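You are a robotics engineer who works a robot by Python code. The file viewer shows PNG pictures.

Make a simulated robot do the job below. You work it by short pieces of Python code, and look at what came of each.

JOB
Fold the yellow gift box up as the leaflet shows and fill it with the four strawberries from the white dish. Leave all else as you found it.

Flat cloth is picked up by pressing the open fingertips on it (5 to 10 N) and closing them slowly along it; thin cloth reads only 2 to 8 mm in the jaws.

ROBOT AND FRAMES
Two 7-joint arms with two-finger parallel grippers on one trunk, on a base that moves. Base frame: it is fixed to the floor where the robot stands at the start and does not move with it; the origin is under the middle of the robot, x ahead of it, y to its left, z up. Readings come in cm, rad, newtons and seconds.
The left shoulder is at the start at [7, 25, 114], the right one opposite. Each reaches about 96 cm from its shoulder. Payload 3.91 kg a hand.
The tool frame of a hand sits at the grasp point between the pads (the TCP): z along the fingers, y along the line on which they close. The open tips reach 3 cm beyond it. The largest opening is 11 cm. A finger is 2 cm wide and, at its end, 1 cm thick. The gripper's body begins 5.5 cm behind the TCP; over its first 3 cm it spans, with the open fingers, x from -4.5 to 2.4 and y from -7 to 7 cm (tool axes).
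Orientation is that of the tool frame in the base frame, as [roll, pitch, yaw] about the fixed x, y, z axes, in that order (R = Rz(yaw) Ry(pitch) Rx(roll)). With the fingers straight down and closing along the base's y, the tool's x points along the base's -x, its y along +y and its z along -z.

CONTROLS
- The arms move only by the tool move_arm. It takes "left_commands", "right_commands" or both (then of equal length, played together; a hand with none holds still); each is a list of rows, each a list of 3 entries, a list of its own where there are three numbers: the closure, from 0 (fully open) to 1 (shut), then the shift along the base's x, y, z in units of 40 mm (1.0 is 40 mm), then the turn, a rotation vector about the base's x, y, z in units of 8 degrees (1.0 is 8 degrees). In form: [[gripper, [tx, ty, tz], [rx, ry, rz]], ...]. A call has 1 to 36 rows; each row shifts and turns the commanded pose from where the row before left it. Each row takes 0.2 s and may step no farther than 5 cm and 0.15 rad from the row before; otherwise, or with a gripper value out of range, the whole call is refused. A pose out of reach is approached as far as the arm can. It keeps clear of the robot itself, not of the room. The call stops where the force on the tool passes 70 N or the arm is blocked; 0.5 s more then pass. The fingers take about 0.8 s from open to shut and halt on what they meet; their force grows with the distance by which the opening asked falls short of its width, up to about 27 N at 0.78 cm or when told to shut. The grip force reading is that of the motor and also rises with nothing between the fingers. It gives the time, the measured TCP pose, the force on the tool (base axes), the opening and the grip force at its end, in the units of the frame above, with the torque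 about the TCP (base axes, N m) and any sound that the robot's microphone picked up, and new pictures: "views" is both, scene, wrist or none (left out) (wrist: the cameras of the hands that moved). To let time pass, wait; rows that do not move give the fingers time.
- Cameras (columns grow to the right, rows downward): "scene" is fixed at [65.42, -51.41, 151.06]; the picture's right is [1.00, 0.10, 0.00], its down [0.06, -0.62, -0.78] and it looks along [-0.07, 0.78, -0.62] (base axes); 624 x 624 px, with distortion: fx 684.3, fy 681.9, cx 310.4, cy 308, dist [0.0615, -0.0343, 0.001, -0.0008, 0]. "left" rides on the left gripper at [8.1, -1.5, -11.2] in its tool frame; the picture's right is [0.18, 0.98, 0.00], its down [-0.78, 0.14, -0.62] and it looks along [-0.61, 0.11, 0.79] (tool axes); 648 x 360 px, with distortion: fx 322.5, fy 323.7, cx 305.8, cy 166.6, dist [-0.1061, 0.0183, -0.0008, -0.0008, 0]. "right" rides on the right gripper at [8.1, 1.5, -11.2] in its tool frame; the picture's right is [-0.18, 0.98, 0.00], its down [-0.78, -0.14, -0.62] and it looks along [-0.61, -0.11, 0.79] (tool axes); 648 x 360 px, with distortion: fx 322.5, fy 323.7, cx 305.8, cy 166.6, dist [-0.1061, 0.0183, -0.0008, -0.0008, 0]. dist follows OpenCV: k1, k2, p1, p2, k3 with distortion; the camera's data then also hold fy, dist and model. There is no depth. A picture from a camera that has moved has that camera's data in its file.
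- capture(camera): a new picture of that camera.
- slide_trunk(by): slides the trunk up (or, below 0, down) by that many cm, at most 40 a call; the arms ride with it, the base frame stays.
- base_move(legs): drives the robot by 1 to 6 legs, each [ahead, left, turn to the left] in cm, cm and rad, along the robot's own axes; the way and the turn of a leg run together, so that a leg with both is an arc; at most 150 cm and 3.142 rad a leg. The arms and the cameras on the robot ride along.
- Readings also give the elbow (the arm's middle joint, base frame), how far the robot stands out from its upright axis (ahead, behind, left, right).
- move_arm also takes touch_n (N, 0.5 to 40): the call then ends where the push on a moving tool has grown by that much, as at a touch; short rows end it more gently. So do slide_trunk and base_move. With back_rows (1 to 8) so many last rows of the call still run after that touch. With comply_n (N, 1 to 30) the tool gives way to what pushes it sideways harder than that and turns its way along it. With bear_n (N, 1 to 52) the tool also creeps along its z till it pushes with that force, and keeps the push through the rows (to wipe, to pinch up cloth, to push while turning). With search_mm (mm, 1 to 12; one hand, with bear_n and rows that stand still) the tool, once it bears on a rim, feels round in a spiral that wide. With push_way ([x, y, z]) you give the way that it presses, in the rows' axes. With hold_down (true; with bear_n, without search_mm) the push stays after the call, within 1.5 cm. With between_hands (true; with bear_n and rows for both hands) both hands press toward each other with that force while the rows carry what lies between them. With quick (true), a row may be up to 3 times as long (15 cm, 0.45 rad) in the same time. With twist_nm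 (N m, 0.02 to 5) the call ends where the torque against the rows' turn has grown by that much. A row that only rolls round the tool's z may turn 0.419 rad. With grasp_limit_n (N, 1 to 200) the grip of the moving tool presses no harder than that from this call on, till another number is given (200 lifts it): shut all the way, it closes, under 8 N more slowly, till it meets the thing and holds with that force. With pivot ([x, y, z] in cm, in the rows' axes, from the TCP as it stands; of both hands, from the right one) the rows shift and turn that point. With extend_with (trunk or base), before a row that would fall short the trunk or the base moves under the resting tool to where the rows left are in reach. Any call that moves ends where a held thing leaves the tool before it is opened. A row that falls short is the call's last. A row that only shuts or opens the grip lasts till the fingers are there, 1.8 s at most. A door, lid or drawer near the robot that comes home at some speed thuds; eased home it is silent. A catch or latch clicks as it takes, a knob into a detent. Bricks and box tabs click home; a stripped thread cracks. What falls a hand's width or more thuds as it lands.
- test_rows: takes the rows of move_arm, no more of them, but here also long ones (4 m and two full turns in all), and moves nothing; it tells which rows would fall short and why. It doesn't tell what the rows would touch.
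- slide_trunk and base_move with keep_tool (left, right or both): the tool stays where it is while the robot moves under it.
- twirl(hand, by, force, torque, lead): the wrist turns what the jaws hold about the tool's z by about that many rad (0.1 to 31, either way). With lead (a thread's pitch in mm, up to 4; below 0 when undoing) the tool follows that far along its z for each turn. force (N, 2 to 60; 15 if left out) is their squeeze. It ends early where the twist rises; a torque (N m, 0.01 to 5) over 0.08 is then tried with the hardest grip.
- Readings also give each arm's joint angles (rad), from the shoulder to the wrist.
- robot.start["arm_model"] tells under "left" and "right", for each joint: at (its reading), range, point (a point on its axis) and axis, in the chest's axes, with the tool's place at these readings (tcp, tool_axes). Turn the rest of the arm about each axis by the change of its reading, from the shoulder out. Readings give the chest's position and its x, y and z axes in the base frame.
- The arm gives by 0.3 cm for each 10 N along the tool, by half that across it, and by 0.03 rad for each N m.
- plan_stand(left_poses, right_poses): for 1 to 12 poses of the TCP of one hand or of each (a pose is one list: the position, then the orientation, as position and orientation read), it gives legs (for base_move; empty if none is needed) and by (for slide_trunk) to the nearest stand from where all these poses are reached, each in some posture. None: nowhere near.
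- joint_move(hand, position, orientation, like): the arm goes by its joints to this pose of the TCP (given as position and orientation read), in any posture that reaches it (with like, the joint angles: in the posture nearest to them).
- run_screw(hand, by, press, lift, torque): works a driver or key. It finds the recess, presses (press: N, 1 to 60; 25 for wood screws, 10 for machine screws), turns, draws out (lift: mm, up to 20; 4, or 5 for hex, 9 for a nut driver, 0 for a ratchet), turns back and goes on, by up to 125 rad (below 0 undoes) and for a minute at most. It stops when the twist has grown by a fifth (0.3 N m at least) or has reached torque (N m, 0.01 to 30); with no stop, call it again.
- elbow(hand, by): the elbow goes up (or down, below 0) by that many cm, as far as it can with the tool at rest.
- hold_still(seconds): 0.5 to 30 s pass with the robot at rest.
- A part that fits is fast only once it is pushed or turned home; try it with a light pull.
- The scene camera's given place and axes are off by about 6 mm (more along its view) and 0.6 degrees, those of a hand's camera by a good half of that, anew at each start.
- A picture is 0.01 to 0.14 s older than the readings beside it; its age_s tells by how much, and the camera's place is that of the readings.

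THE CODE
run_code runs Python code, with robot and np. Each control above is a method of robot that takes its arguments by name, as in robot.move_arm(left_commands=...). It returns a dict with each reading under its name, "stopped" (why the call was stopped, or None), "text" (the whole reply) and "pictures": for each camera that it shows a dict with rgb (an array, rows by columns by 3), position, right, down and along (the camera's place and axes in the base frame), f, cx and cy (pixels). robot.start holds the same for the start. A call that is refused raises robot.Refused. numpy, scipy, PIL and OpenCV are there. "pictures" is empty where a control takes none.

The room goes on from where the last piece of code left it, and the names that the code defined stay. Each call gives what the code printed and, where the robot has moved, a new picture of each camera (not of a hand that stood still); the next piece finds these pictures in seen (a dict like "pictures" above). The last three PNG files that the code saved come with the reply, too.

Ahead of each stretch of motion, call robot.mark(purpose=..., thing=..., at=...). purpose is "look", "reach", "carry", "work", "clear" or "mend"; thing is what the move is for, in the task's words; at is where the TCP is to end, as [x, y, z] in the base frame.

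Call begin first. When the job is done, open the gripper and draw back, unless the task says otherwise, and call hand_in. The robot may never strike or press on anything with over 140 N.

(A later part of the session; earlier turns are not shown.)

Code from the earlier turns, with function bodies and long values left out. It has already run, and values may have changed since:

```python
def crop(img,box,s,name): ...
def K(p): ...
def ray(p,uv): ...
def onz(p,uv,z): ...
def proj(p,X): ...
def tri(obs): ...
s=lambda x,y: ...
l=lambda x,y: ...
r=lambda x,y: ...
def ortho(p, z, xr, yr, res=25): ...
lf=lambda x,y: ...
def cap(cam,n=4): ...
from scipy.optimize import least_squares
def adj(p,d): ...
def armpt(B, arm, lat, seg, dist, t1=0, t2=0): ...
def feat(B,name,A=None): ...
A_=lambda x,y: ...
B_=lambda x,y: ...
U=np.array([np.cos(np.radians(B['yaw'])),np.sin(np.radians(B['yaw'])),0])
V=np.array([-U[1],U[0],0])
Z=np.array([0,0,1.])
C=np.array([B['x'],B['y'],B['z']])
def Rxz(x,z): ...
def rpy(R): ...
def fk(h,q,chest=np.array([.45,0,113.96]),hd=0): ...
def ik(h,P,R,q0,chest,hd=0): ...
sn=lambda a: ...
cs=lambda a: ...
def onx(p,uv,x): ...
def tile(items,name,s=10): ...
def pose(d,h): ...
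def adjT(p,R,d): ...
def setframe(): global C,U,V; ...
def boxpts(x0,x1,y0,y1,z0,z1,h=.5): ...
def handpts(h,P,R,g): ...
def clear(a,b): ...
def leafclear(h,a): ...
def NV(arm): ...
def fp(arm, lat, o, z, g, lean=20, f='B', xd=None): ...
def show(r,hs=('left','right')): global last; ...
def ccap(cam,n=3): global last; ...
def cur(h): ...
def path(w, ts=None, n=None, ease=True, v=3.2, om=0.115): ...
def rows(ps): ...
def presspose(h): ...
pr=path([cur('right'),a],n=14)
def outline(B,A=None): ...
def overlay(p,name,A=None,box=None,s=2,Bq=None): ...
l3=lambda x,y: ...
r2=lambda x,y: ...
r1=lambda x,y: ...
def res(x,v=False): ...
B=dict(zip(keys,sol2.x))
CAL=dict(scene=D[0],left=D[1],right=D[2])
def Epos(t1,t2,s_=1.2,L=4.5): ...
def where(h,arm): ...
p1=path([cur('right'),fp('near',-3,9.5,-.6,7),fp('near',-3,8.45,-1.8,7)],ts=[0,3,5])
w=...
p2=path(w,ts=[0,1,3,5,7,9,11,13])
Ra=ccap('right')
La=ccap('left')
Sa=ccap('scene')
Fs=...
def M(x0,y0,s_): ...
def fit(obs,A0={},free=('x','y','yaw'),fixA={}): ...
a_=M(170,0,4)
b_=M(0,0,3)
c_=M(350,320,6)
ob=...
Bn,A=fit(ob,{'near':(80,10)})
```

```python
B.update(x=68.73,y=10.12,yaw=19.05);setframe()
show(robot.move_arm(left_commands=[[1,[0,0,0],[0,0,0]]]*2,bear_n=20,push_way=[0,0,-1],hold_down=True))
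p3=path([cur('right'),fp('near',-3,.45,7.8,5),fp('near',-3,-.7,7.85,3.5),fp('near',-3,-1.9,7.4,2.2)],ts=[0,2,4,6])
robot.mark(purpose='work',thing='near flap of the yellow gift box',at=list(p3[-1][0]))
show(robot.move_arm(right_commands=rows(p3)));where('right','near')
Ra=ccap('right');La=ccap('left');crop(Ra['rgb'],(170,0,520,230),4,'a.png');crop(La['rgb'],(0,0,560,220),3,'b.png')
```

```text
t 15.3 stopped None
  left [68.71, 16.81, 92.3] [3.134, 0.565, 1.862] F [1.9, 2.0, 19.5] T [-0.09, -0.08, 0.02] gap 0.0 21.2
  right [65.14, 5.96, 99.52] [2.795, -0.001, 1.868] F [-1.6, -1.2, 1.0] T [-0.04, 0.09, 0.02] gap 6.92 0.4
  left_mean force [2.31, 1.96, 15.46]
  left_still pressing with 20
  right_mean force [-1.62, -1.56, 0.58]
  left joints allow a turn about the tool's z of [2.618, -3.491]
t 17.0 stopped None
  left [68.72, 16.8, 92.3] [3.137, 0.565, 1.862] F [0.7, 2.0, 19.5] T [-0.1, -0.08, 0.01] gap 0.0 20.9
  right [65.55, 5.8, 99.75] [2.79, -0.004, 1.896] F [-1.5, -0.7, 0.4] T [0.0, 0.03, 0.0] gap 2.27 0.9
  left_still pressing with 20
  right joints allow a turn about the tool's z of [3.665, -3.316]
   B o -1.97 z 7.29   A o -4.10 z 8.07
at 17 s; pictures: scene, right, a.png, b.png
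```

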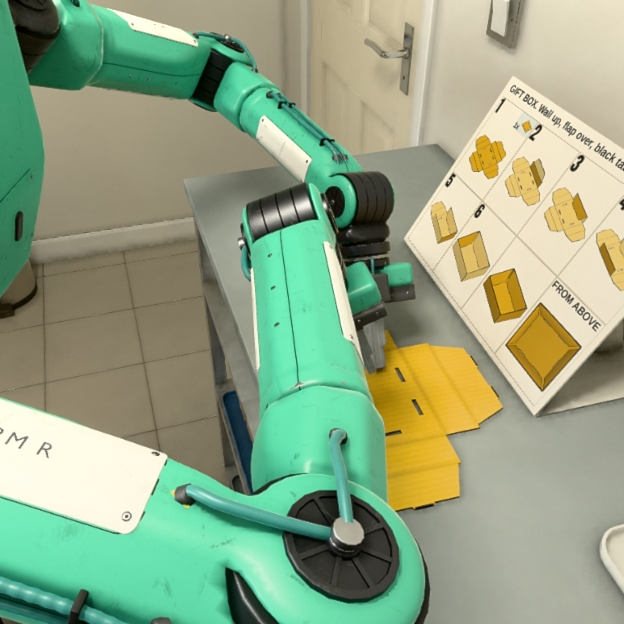

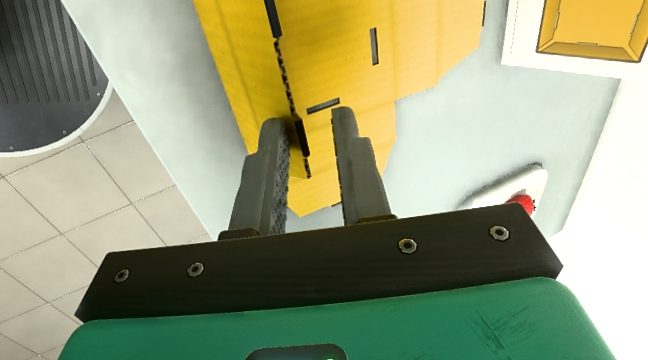

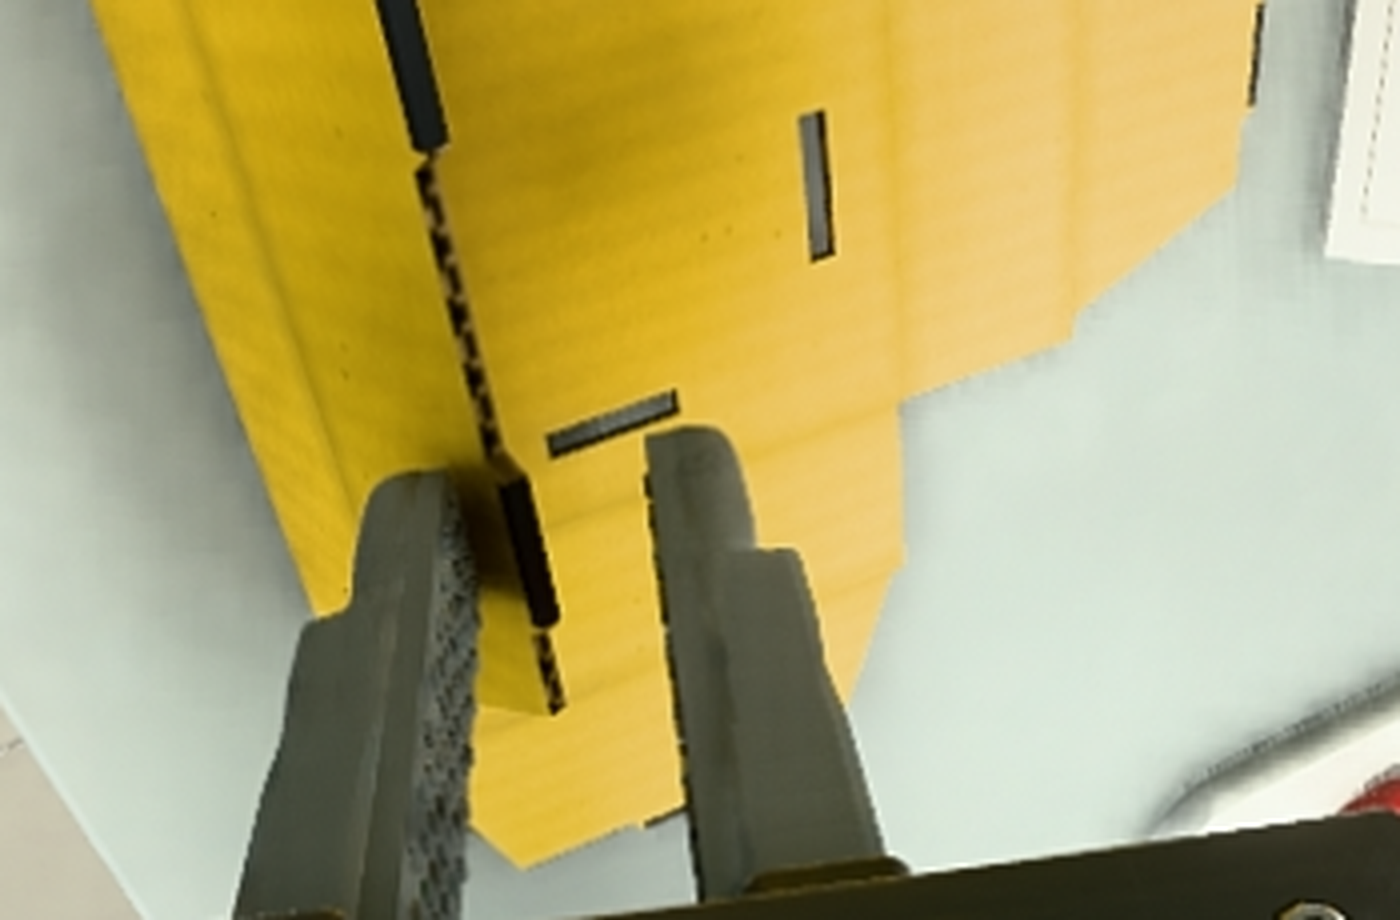

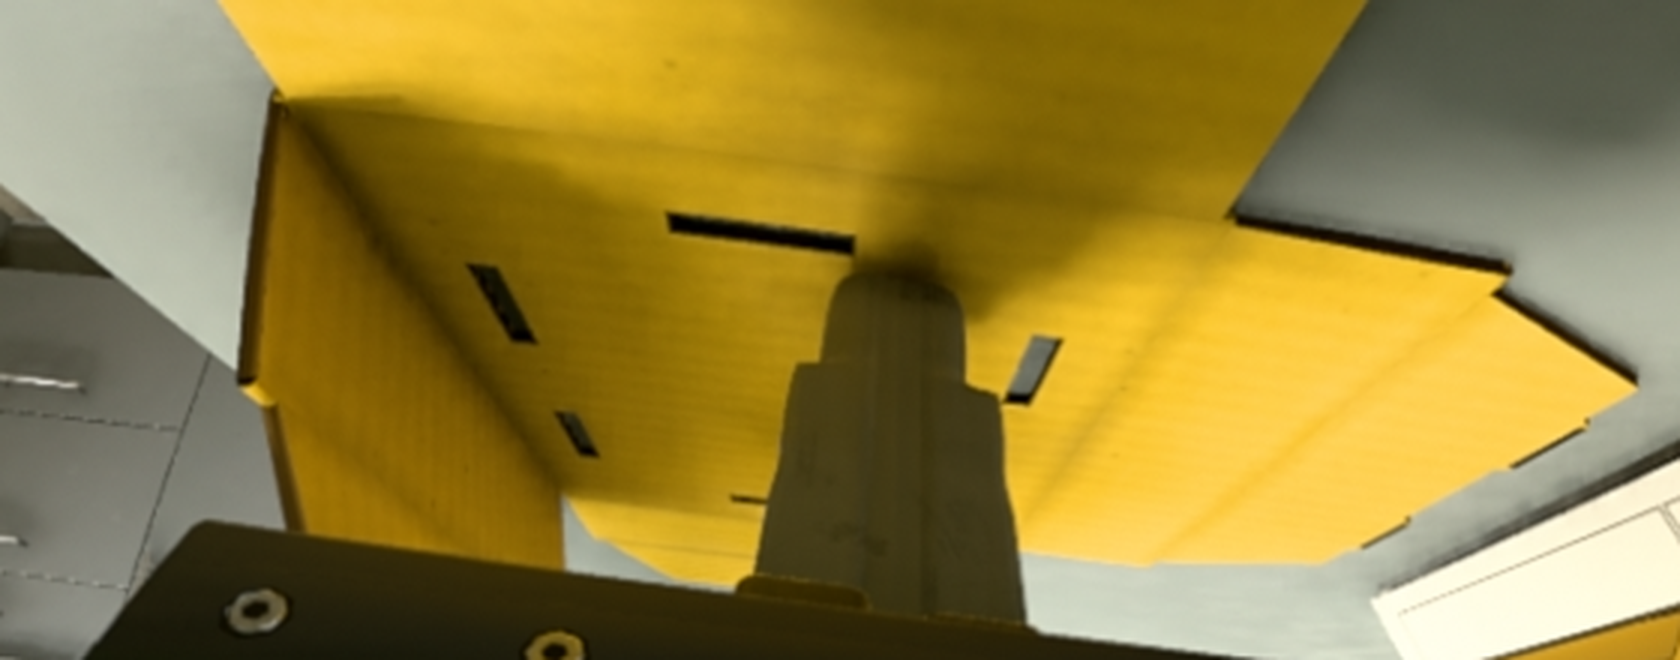

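```python
ob=[(Ra,{('far','s',-1):a_(816,186),('right','s',0):a_(613,424),('far','w',-1):a_(1072,339),('far','f',-1):a_(1235,187),('right','f',-1):a_(524,869),('near','f',1):a_(566,708)}),
(La,{('near','s',-1):b_(502,304),('near','s',1):b_(577,434),('far','s',1):b_(1033,371),('left','s',0):b_(762,233),('far','b',1):b_(1228,222),('far','w',1):b_(1511,277),('far','f',1):b_(1637,387),('near','w',-1):b_(255,382),('near','b',1):b_(563,495)})]
Bn,A=fit(ob,{'near':(100,10)})
print(onx(adj(dict(Ra,position=np.array([8.1,1.5,-11.2]),right=np.array([-.1805,.9836,0]),down=np.array([-.776,-.1424,-.6145]),along=np.array([-.6044,-.111,.789])),CAL['right']),a_(445,470),1))
def onlat(p,uv,arm,lat):
    n=NV(arm);lg=arm in('far','near');t=V if lg else U;o,d=ray(p,uv);X=o+d*((C+t*lat-o)@t)/(d@t)-C;return np.array([X@n-(B['b'] if lg else B['a']),X[2]])
print('flap tip',onlat(Ra,a_(566,708),'near',-5.69),onlat(Ra,a_(549,716),'near',-5.69),'tab',onlat(Ra,a_(450,142),'near',1.9),onlat(Ra,a_(415,152),'near',1.9))
print('wall top',onlat(La,b_(255,382),'near',7.95),onlat(La,b_(238,385),'near',7.95),'foot',onlat(La,b_(283,98),'near',7.95),onlat(La,b_(271,96),'near',7.95))
```

```text
{'x': 68.79, 'y': 10.11, 'yaw': 18.99} {'near': array([105.9,   0. ])} rms 1.06
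[ 1.   -1.37  2.64]
flap tip [-2.4   8.13] [-2.14  8.15] tab [-2.5  8.4] [-2.14  8.38]
wall top [-1.22  4.08] [-1.03  4.14] foot [-0.19  0.06] [-0.02  0.04]
at 17 s; pictures: none, as the robot has not moved
```

```python
B.update(x=68.79,y=10.11,yaw=19.0);setframe()
p4=path([cur('right'),fp('near',-3,-3.0,6.85,2.27),fp('near',-3,-3.85,6.0,2.27)],ts=[0,2,4])
print(clear(cur('left'),p4[-1]))
robot.mark(purpose='work',thing='near flap of the yellow gift box',at=list(p4[-1][0]))
show(robot.move_arm(right_commands=rows(p4)));where('right','near')
Ra=ccap('right');La=ccap('left');crop(Ra['rgb'],(170,0,520,230),4,'a.png');crop(La['rgb'],(0,0,560,220),3,'b.png')
```

```text
4.310362925880435
t 18.1 stopped None
  left [68.72, 16.8, 92.3] [3.137, 0.565, 1.862] F [0.7, 2.0, 18.6] T [-0.04, -0.02, 0.04] gap 0.0 20.7
  right [67.45, 6.54, 98.66] [2.796, 0.006, 1.903] F [0.3, 0.5, 1.6] T [0.01, 0.06, 0.02] gap 2.24 0.1
  left_still pressing with 20
  right joints allow a turn about the tool's z of [3.665, -3.142]
   B o -3.95 z 6.21   A o -6.06 z 6.97
at 18 s; pictures: scene, right, a.png, b.png
```

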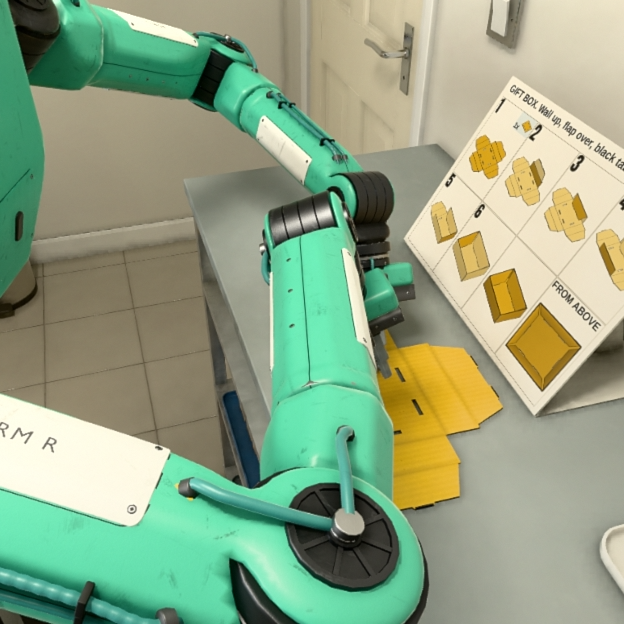

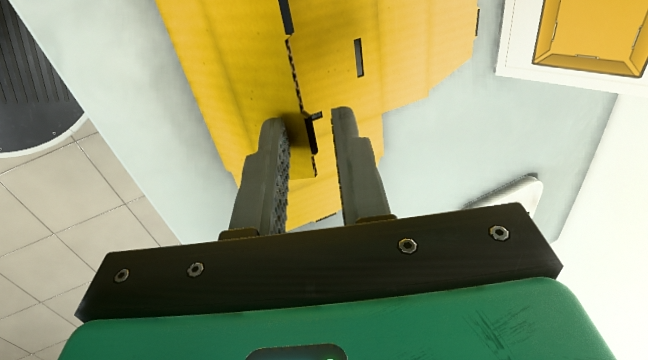

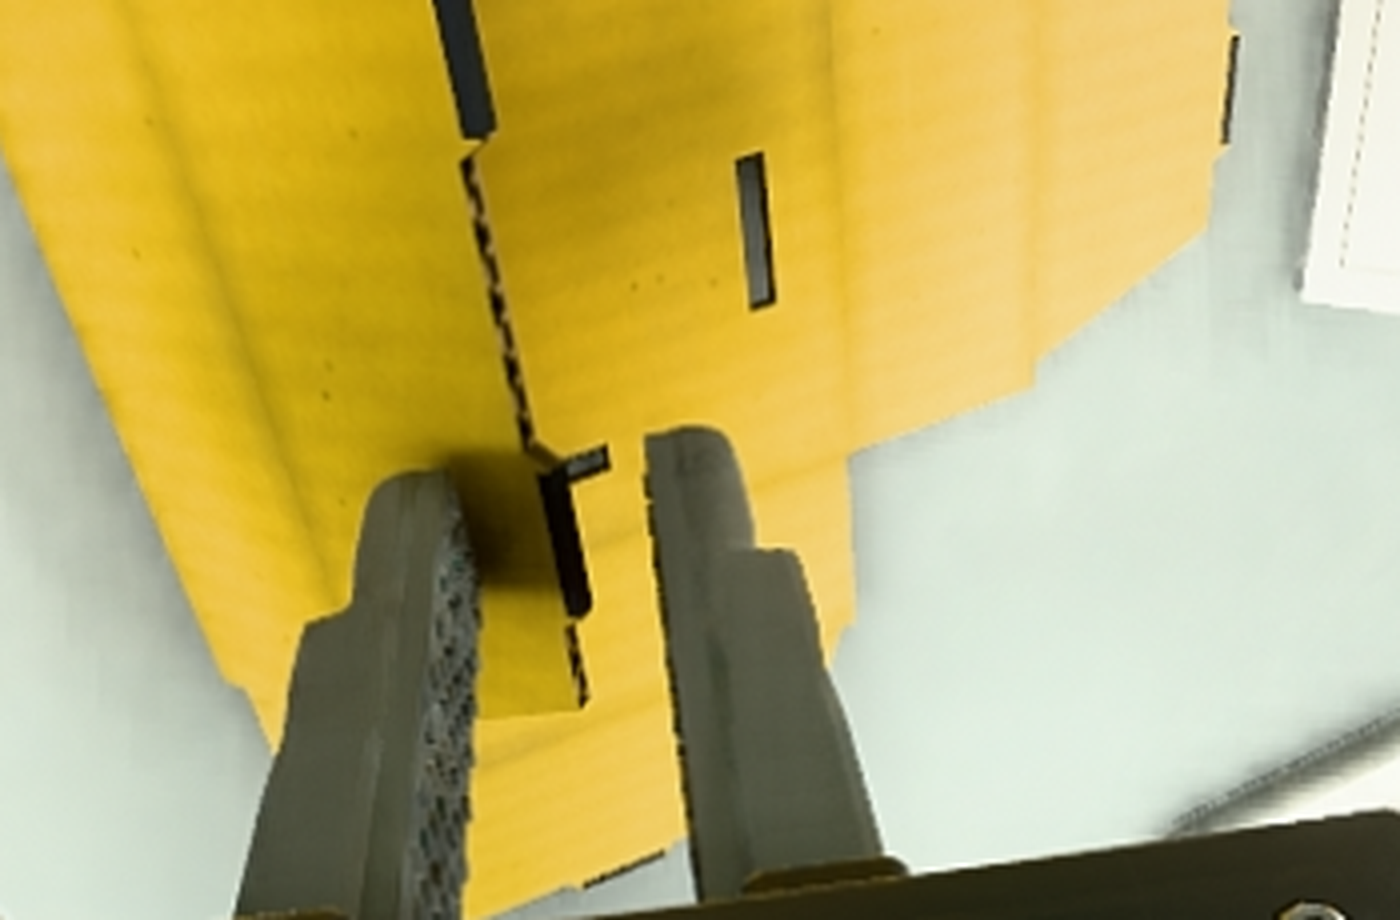

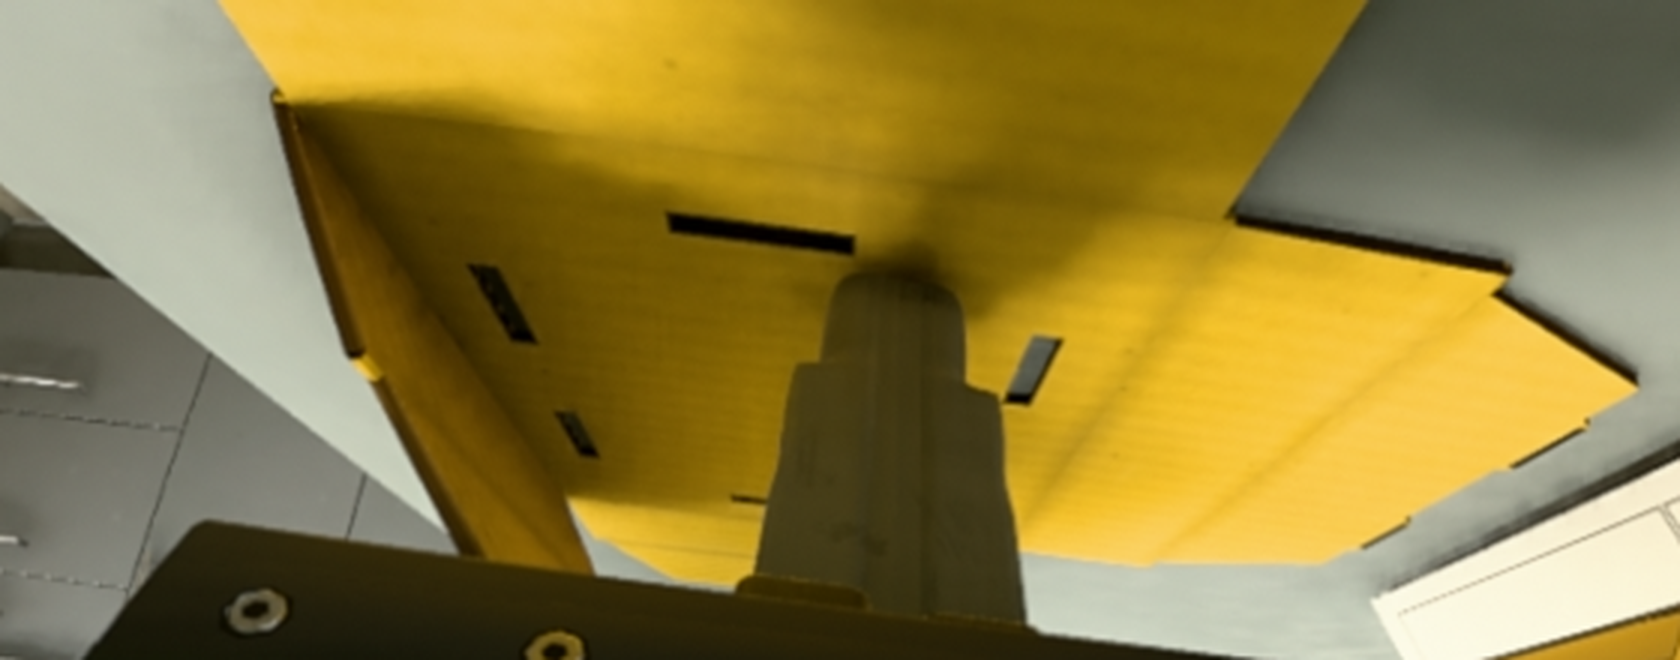

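```python
tp_=onlat(Ra,a_(583,709),'near',-5.69);h2a=onlat(Ra,a_(225,683),'near',-7.95);h2b=onlat(La,b_(348,358),'near',7.95)
print(tp_,h2a,h2b,onlat(La,b_(364,353),'near',7.95),onlat(La,b_(272,92),'near',7.95))
ang=lambda d:np.degrees(np.arctan2(d[1],d[0]))%360
print(ang(tp_-h2a),ang(h2a-[.1,-.06]),ang(h2b-[.1,-.06]))
show(robot.hold_still(seconds=0.5))
```

```text
[-4.5   6.83] [ 0.26 -0.  ] [-2.14  3.63] [-2.3   3.54] [ 0.07 -0.04]
124.88323984690808 19.706974004494633 121.23666215358904
t 18.6 stopped None
  left [68.72, 16.8, 92.3] [3.137, 0.565, 1.862] F [1.4, 2.7, 18.9] T [-0.08, -0.07, 0.0] gap 0.0 21.5
  right [67.41, 6.53, 98.64] [2.793, 0.007, 1.903] F [-0.6, -0.6, 2.9] T [0.03, 0.02, -0.04] gap 2.24 0.0
  left_mean force [1.45, 2.28, 19.47]
  left_still pressing with 20
  right_mean force [-0.45, -0.33, 1.92]
at 19 s; pictures: scene
```

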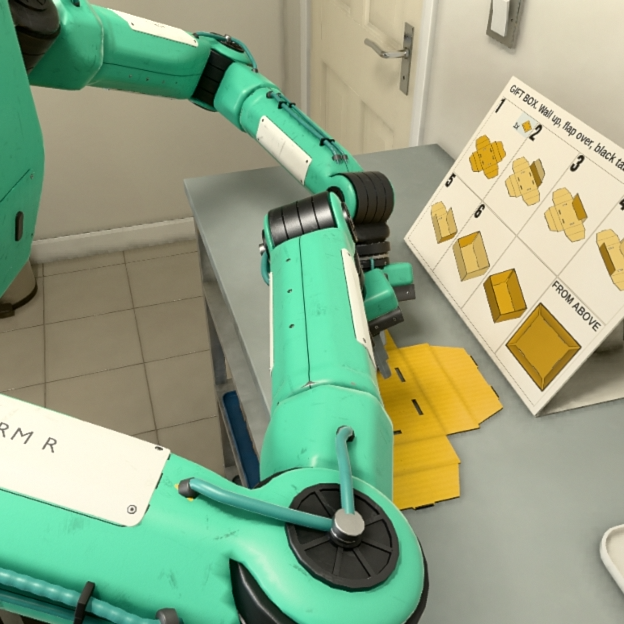

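```python
def dv(a):return np.array([cs(a),sn(a)])
def H2(t1):return np.array([0,-.125])+B['H']*dv(t1)
def Bon(arm,lat,t1,ph,a,g,lean,off=.13,xd=None):
    E=H2(t1)+a*dv(ph)+off*dv(ph-90);return fp(arm,lat,E[0],E[1],g,lean,xd=xd)
w=[cur('right'),Bon('near',-3,112,115,2.1,1.8,5,.2),Bon('near',-3,97,100,1.3,.6,-10,.3),Bon('near',-3,66,109,1.3,.6,-20,.3),Bon('near',-3,48,113,1.3,.6,-24,.3),Bon('near',-3,34,116,1.3,.6,-26,.3)]
p5=path(w,ts=[0,3,5.5,8,9.7,11],n=12)
print([round(float(clear(cur('left'),p)),1) for p in p5],[round(float(p[2]),2) for p in p5])
print(robot.test_rows(right_commands=rows(p5))['text'])
```

```text
[4.2, 4.0, 3.7, 3.5, 3.3, 3.1, 3.0, 2.4, 1.8, 1.2, 0.4, 0.2, 0.1] [2.24, 2.22, 2.11, 1.91, 1.6, 0.97, 0.6, 0.6, 0.6, 0.6, 0.6, 0.6, 0.6]
every row is in reach
at 19 s; pictures: scene
```

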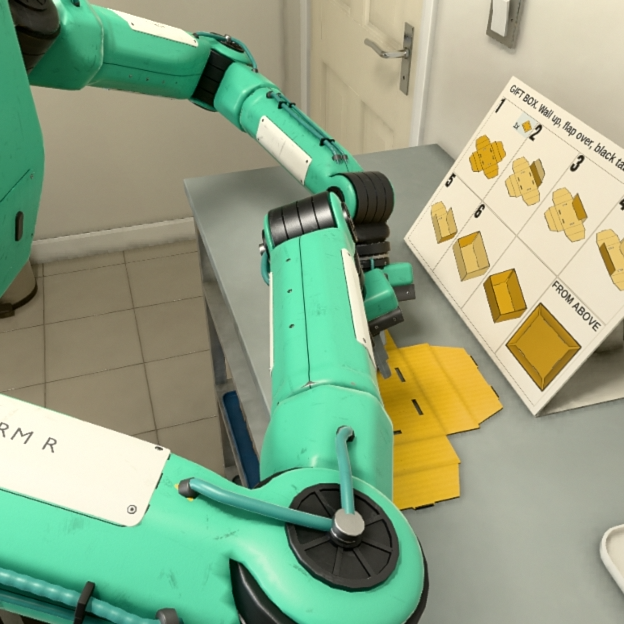

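```python
def fp(arm,lat,o,z,g,lean=20,f='B',xd=None,side=0):
    # side: lean of the hand toward +V (long walls) or +U (short walls)
    n=NV(arm);lg=arm in('far','near');t=V if lg else U
    zt=(-Z*cs(lean)-n*sn(lean))*cs(side)-t*sn(side);w=n*cs(lean)-Z*sn(lean)
    R=Rxz((V if lg else -U) if xd is None else xd,zt)
    E=C+n*((B['b'] if lg else B['a'])+o)+t*lat+Z*z
    return E-zt*2.9-w*g/2*(1 if f=='B' else -1),R,g
def Bon(arm,lat,t1,ph,a,g,lean,off=.13,xd=None,side=0):
    E=H2(t1)+a*dv(ph)+off*dv(ph-90);return fp(arm,lat,E[0],E[1],g,lean,xd=xd,side=side)
w=[cur('right'),Bon('near',-3.3,112,115,2.1,1.8,5,.2,side=-9),Bon('near',-3.5,97,100,1.4,.6,-10,.3,side=-15),Bon('near',-3.5,66,109,1.4,.6,-20,.3,side=-15),Bon('near',-3.5,48,113,1.4,.6,-24,.3,side=-15),Bon('near',-3.5,34,116,1.4,.6,-27,.3,side=-15)]
p5=path(w,ts=[0,3,5.5,8,9.7,11],n=12)
gs=[2.24,2.24,2.24,1.8,1.4,.6]+[.6]*7
p5=[(p[0],p[1],g) for p,g in zip(p5,gs)]
print([round(float(clear(cur('left'),p)),1) for p in p5],[round(float(np.linalg.norm(r_[2])*8),1) for r_ in rows(p5)])
print(robot.test_rows(right_commands=rows(p5))['text'])
```

```text
[4.2, 4.5, 5.1, 5.7, 6.2, 6.8, 7.0, 6.7, 6.1, 5.6, 5.2, 4.6, 4.3] [2.9, 5.8, 6.0, 6.3, 7.0, 5.9, 4.5, 4.0, 2.9, 2.2, 2.3, 1.1]
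every row is in reach
at 19 s; pictures: scene
```

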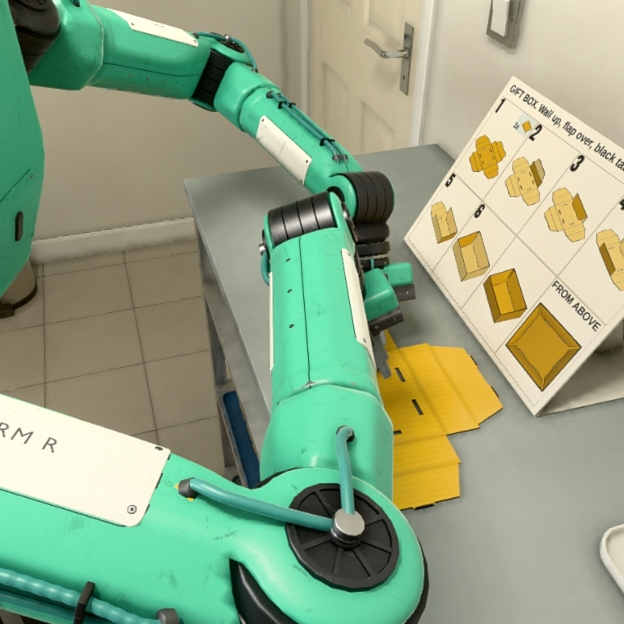

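```python
w=[cur('right'),Bon('near',-3.2,118,122,2.7,2.0,2,.2,side=-6),Bon('near',-3.4,104,107,2.4,1.4,-8,.3,side=-13),Bon('near',-3.5,92,102,1.4,.6,-13,.3,side=-15),Bon('near',-3.5,66,109,1.4,.6,-20,.3,side=-15),Bon('near',-3.5,48,113,1.4,.6,-24,.3,side=-15),Bon('near',-3.5,34,116,1.4,.6,-27,.3,side=-15)]
p5=path(w,ts=[0,3,5,7,9.3,11,12.5],n=14)
gs=[2.24,2.24,2.24,1.9,1.4,1.4,.6]+[.6]*8
p5=[(p[0],p[1],g) for p,g in zip(p5,gs)]
robot.mark(purpose='work',thing='near flap of the yellow gift box',at=list(p5[-1][0]))
show(robot.move_arm(right_commands=rows(p5)));where('right','near')
Ra=ccap('right');La=ccap('left');overlay(Ra,'a.png',{'near':(34,78)});overlay(La,'b.png',{'near':(34,78)})
```

```text
t 20.5 stopped stopped in row 9 (right hand): the held thing left the tool; the commanded pose is now the measured one
  left [68.72, 16.8, 92.3] [3.137, 0.565, 1.862] F [1.1, 2.3, 19.3] T [-0.09, -0.07, 0.04] gap 0.0 21.8
  right [65.13, 4.31, 97.46] [-2.898, -0.26, 1.841] F [0.6, 0.5, 2.4] T [0.08, -0.04, 0.04] gap 0.62 2.1
  left_still pressing with 20
  right joints allow a turn about the tool's z of [3.491, -2.443]
  stopped in row 9 (right hand) the held thing left the tool; the commanded pose is now the measured one
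   B o -0.09 z 5.47   A o -0.69 z 5.32
at 21 s; pictures: scene, right, a.png, b.png
```

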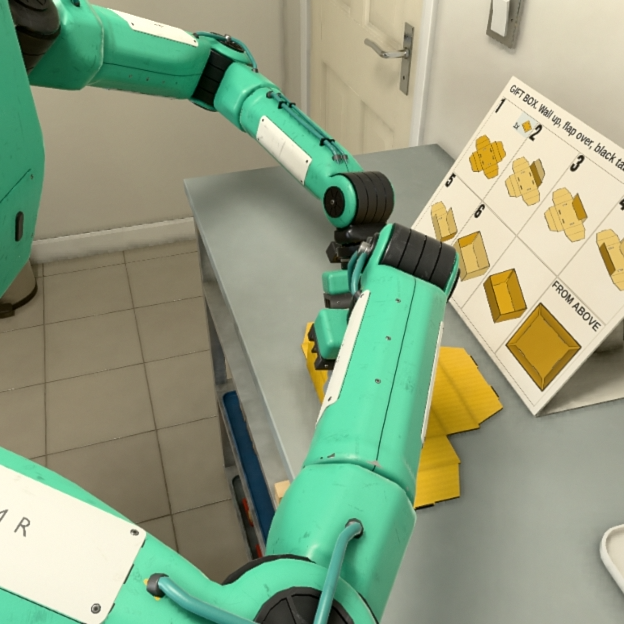

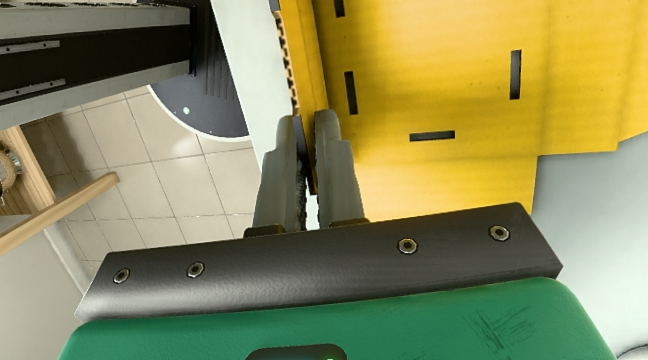

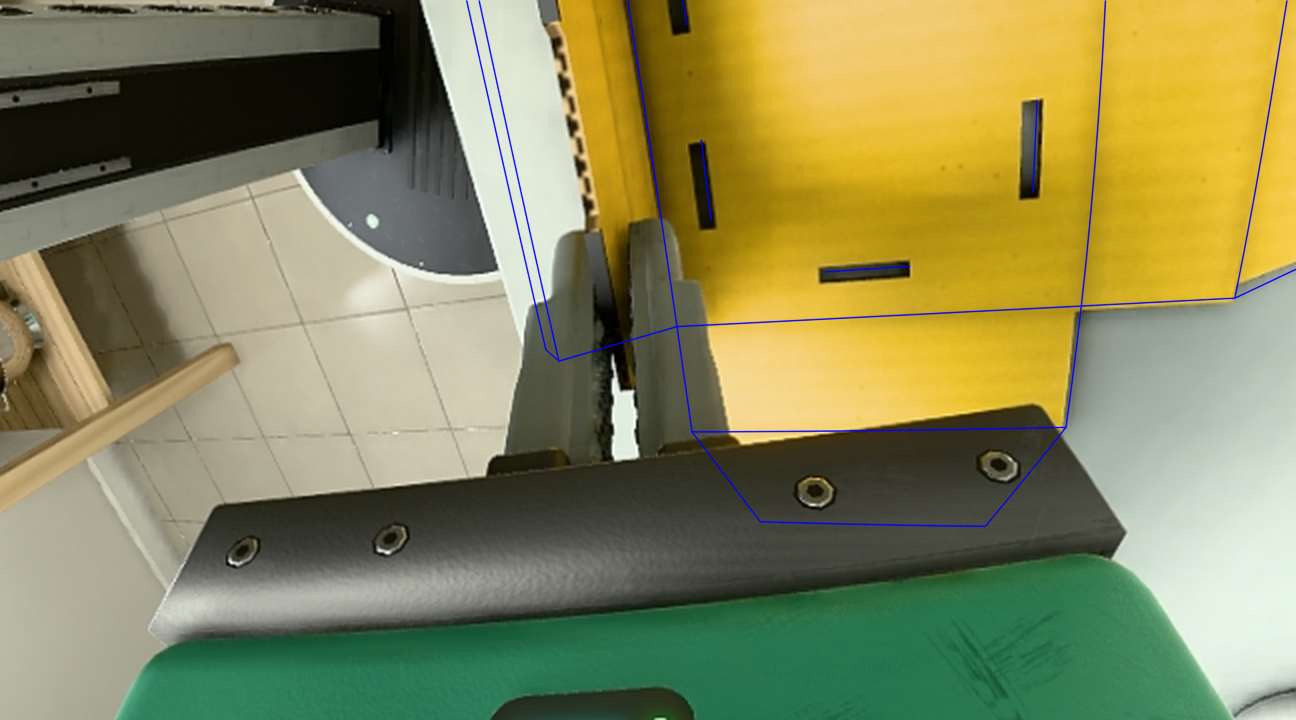

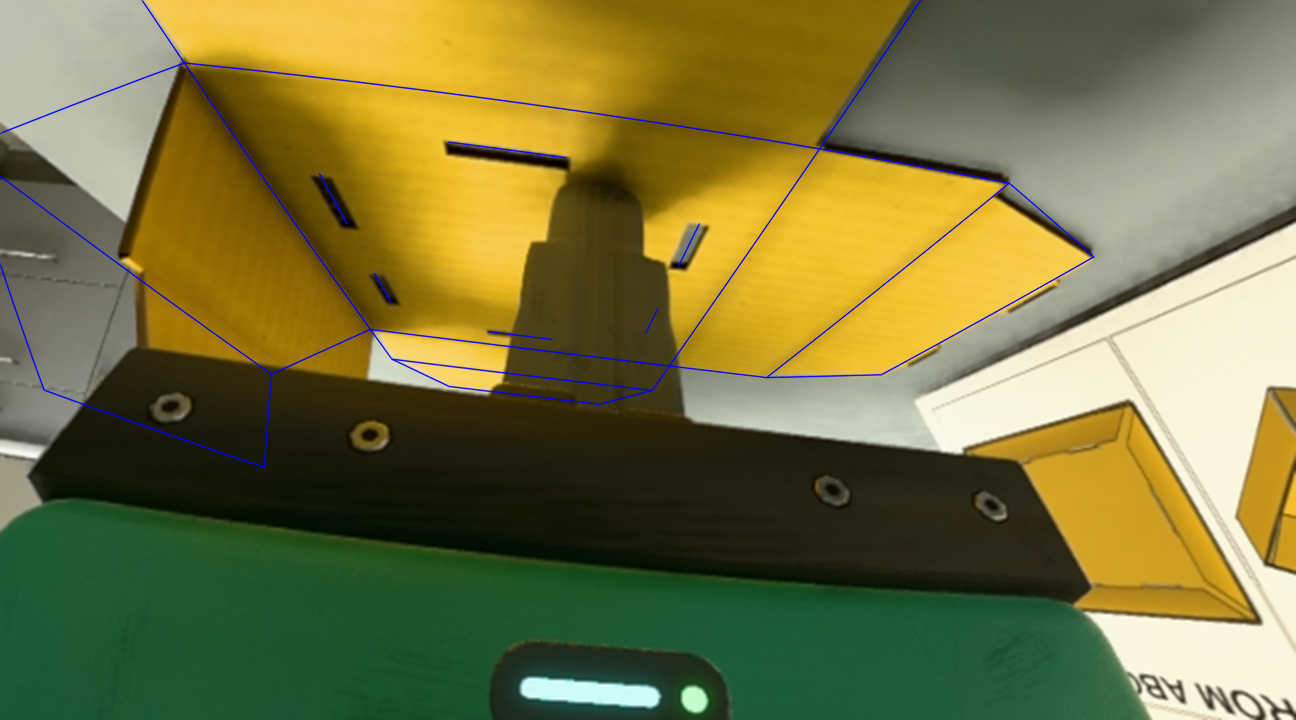

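```python
w=[cur('right'),Bon('near',-3.5,66,109,1.4,.62,-20,.3,side=-15),Bon('near',-3.5,48,113,1.4,.62,-24,.3,side=-15),Bon('near',-3.5,34,116,1.4,.62,-28,.3,side=-15)]
p6=path(w,ts=[0,2.5,4.3,6],n=7)
show(robot.move_arm(right_commands=rows(p6)));where('right','near')
Ra=ccap('right');La=ccap('left');overlay(Ra,'a.png',{'near':(34,78)});overlay(La,'b.png',{'near':(34,78)})
```

```text
t 22.3 stopped None
  left [68.72, 16.8, 92.3] [3.135, 0.565, 1.862] F [1.2, 1.9, 19.9] T [-0.05, -0.07, 0.0] gap 0.0 21.1
  right [62.52, 3.4, 95.73] [-2.644, -0.233, 1.78] F [1.5, -1.0, 5.8] T [0.12, -0.11, -0.01] gap 0.73 4.1
  left_still pressing with 20
  right joints allow a turn about the tool's z of [3.491, -2.443]
   B o 3.37 z 4.08   A o 2.72 z 3.75
at 22 s; pictures: scene, right, a.png, b.png
```

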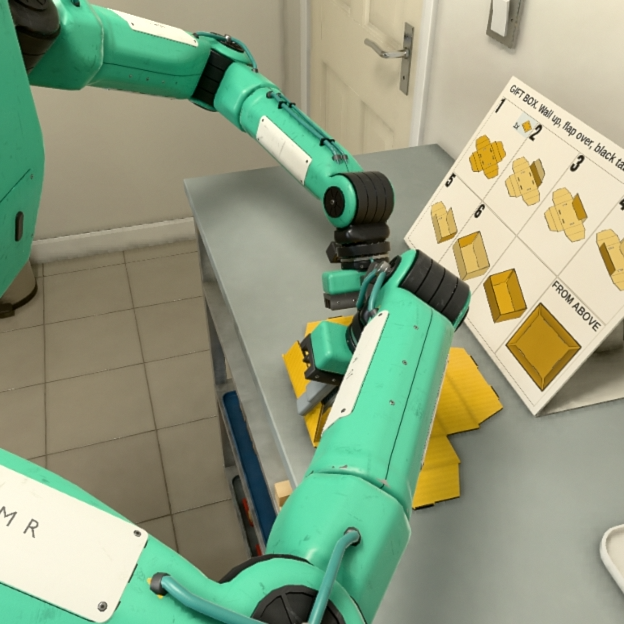

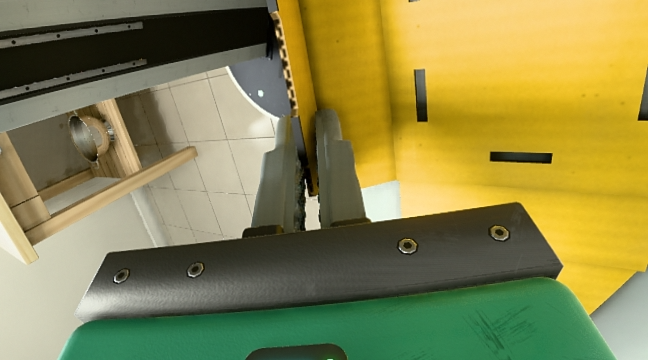

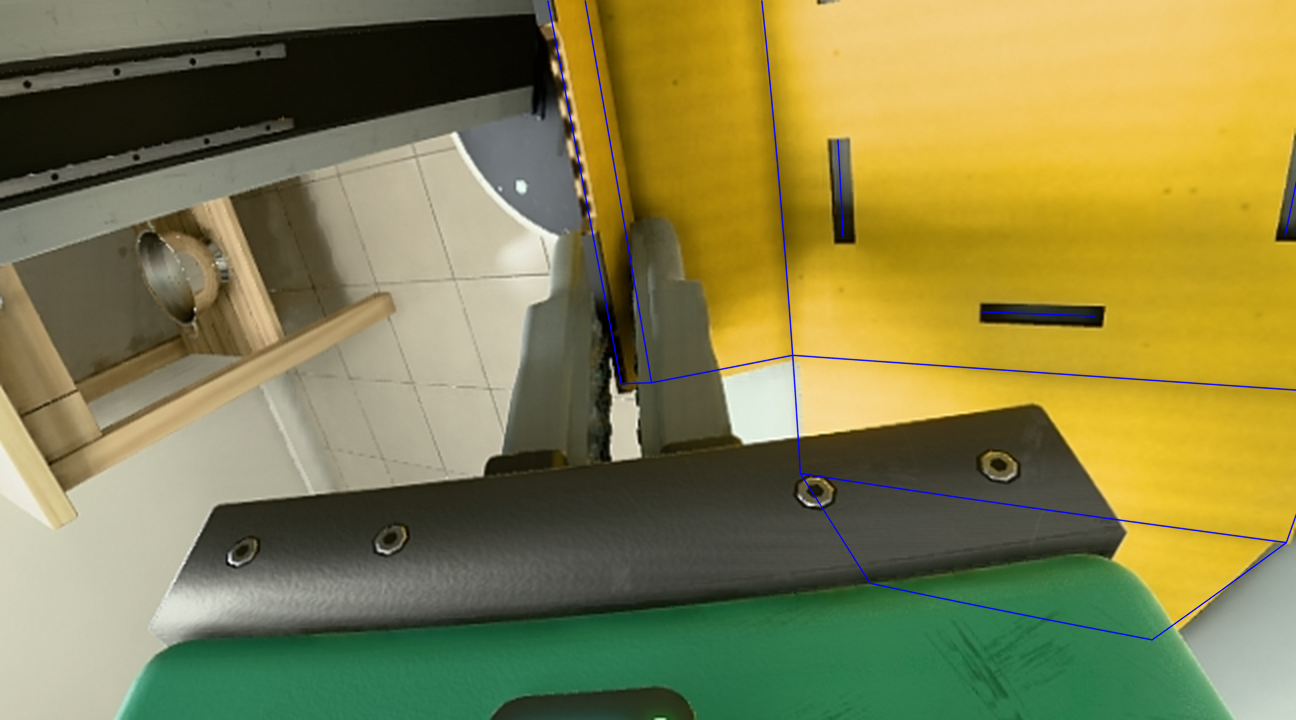

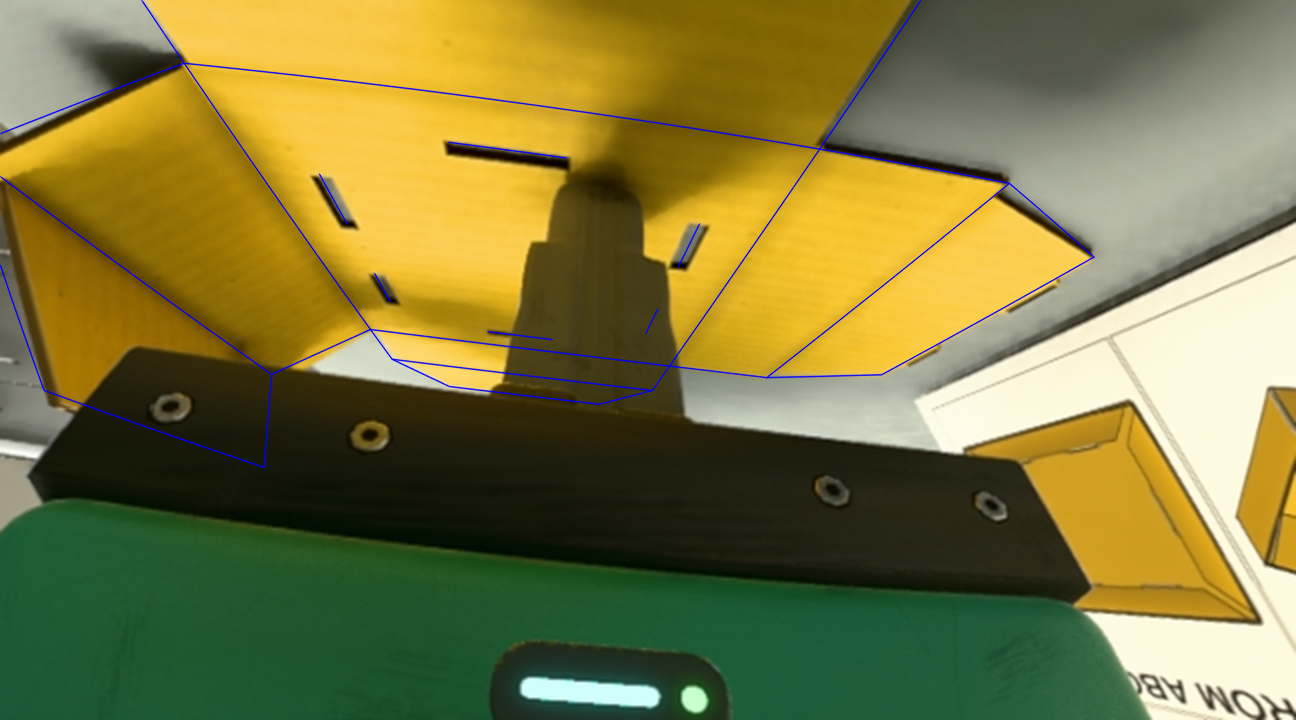

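```python
w=[cur('right'),fp('near',-3.5,3.7,4.6,2.2,-22,side=-15),fp('near',-3.5,2.8,6.0,2.2,-4,side=-15)]
p7=path(w,ts=[0,1.5,4.5],n=5)
p7=[p7[0]]+[(p[0],p[1],2.2) for p in p7[1:]]
robot.mark(purpose='work',thing='near flap of the yellow gift box',at=list(p7[-1][0]))
show(robot.move_arm(right_commands=rows(p7)));where('right','near')
Ra=ccap('right');La=ccap('left');overlay(Ra,'a.png',{'near':(45,66)});overlay(La,'b.png',{'near':(45,66)})
```

```text
t 24.8 stopped None
  left [68.72, 16.8, 92.3] [3.136, 0.565, 1.863] F [0.9, 0.4, 19.7] T [-0.11, -0.08, -0.03] gap 0.0 20.9
  right [62.55, 3.54, 97.57] [-3.068, -0.262, 1.887] F [0.3, -0.7, 0.2] T [-0.05, 0.0, 0.03] gap 2.21 0.1
  left_still pressing with 20
  right joints allow a turn about the tool's z of [3.665, -2.618]
   B o 2.93 z 5.51   A o 0.73 z 5.35
at 25 s; pictures: scene, right, a.png, b.png
```

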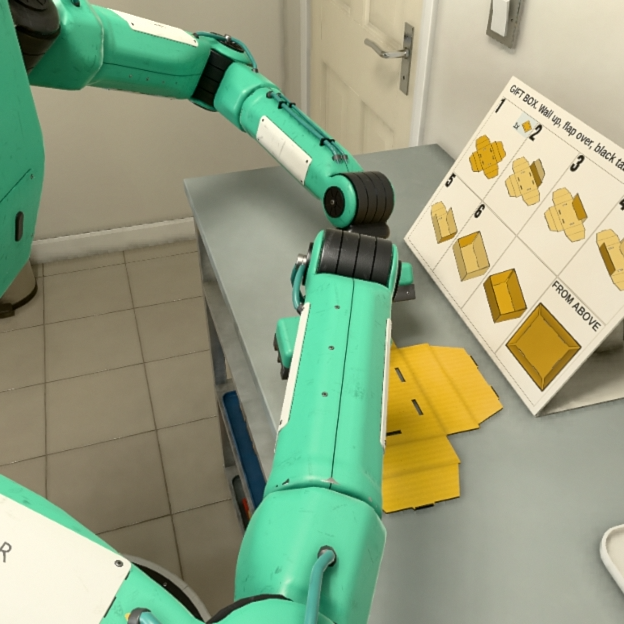

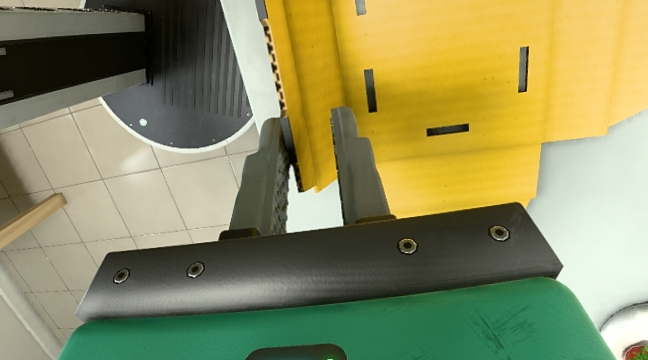

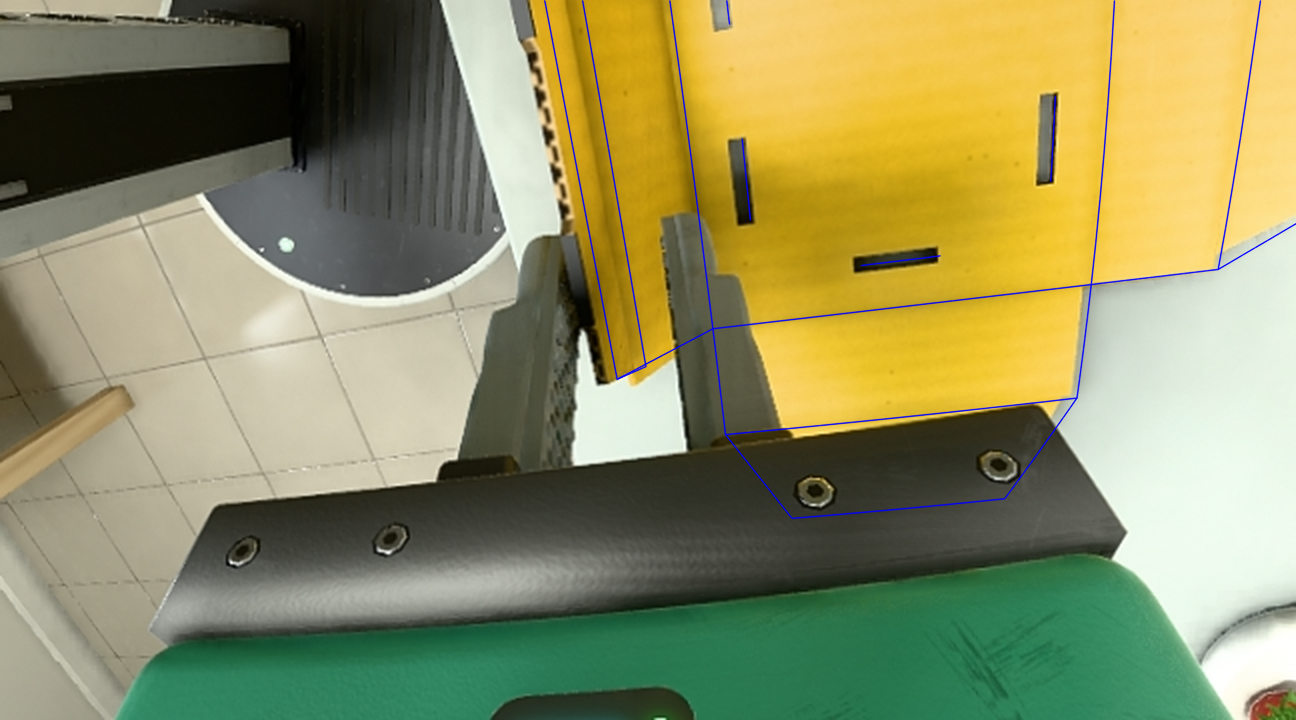

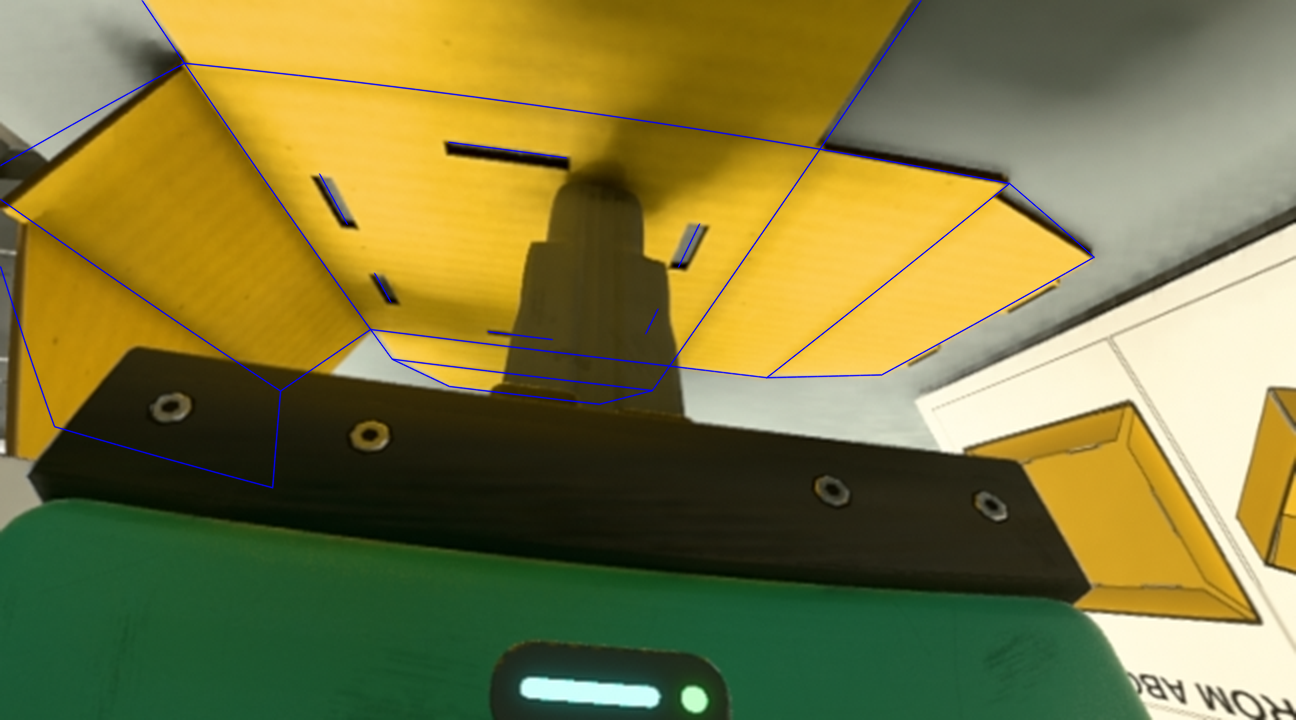

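```python
m2=M(0,0,2)
h2=onlat(La,m2(3,206),'near',7.95);print(h2,ang(h2+[0,.125]),onlat(Ra,m2(633,386),'near',-7.95))
t=onlat(La,m2(11,457),'near',5.69);t2_=onlat(Ra,m2(602,384),'near',-5.69);print(t,t2_,ang(t-h2),np.linalg.norm(t-h2))
```

```text
[2.3  3.52] 57.75899779515874 [2.54 3.64]
[2.25 7.74] [2.57 7.7 ] 90.74592649793583 4.211760409183791
at 25 s; pictures: none, as the robot has not moved
```

```python
def where(h,arm):
    P,R,g=cur(h);n=NV(arm);lg=arm in('far','near');hb=B['b'] if lg else B['a'];w=R[:,1]*np.sign(R[:,1]@n)
    for nm,sg in(('B',1),('A',-1)):
        E=P+2.9*R[:,2]+sg*w*g/2-C;print('  ',nm,'o %.2f z %.2f lat %.2f'%(E@n-hb,E[2],E@(V if lg else U)),end='')
    print()
w=[cur('right'),fp('near',-3.4,.9,8.4,3.6,4,'A',side=-12),fp('near',-3.2,3.15,8.75,5.2,12,'A',side=-8)]
p8=path(w,ts=[0,2.5,5],n=5)
robot.mark(purpose='reach',thing='near flap of the yellow gift box',at=list(p8[-1][0]))
show(robot.move_arm(right_commands=rows(p8)));where('right','near')
Ra=ccap('right');La=ccap('left');overlay(Ra,'a.png',{'near':(57,34)},(170,0,520,230),4);overlay(La,'b.png',{'near':(57,34)})
```

```text
t 26.8 stopped None
  left [68.72, 16.8, 92.3] [3.136, 0.565, 1.863] F [0.7, 1.4, 19.9] T [-0.07, -0.06, -0.01] gap 0.0 21.0
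  right [58.0, 2.48, 100.25] [2.933, -0.141, 1.927] F [-0.8, 0.0, -0.1] T [0.02, 0.01, 0.0] gap 5.21 0.0
  left_still pressing with 20
  right joints allow a turn about the tool's z of [3.491, -3.491]
   B o 8.23 z 7.66 lat -3.27   A o 3.13 z 8.73 lat -3.30
at 27 s; pictures: scene, right, a.png, b.png
```

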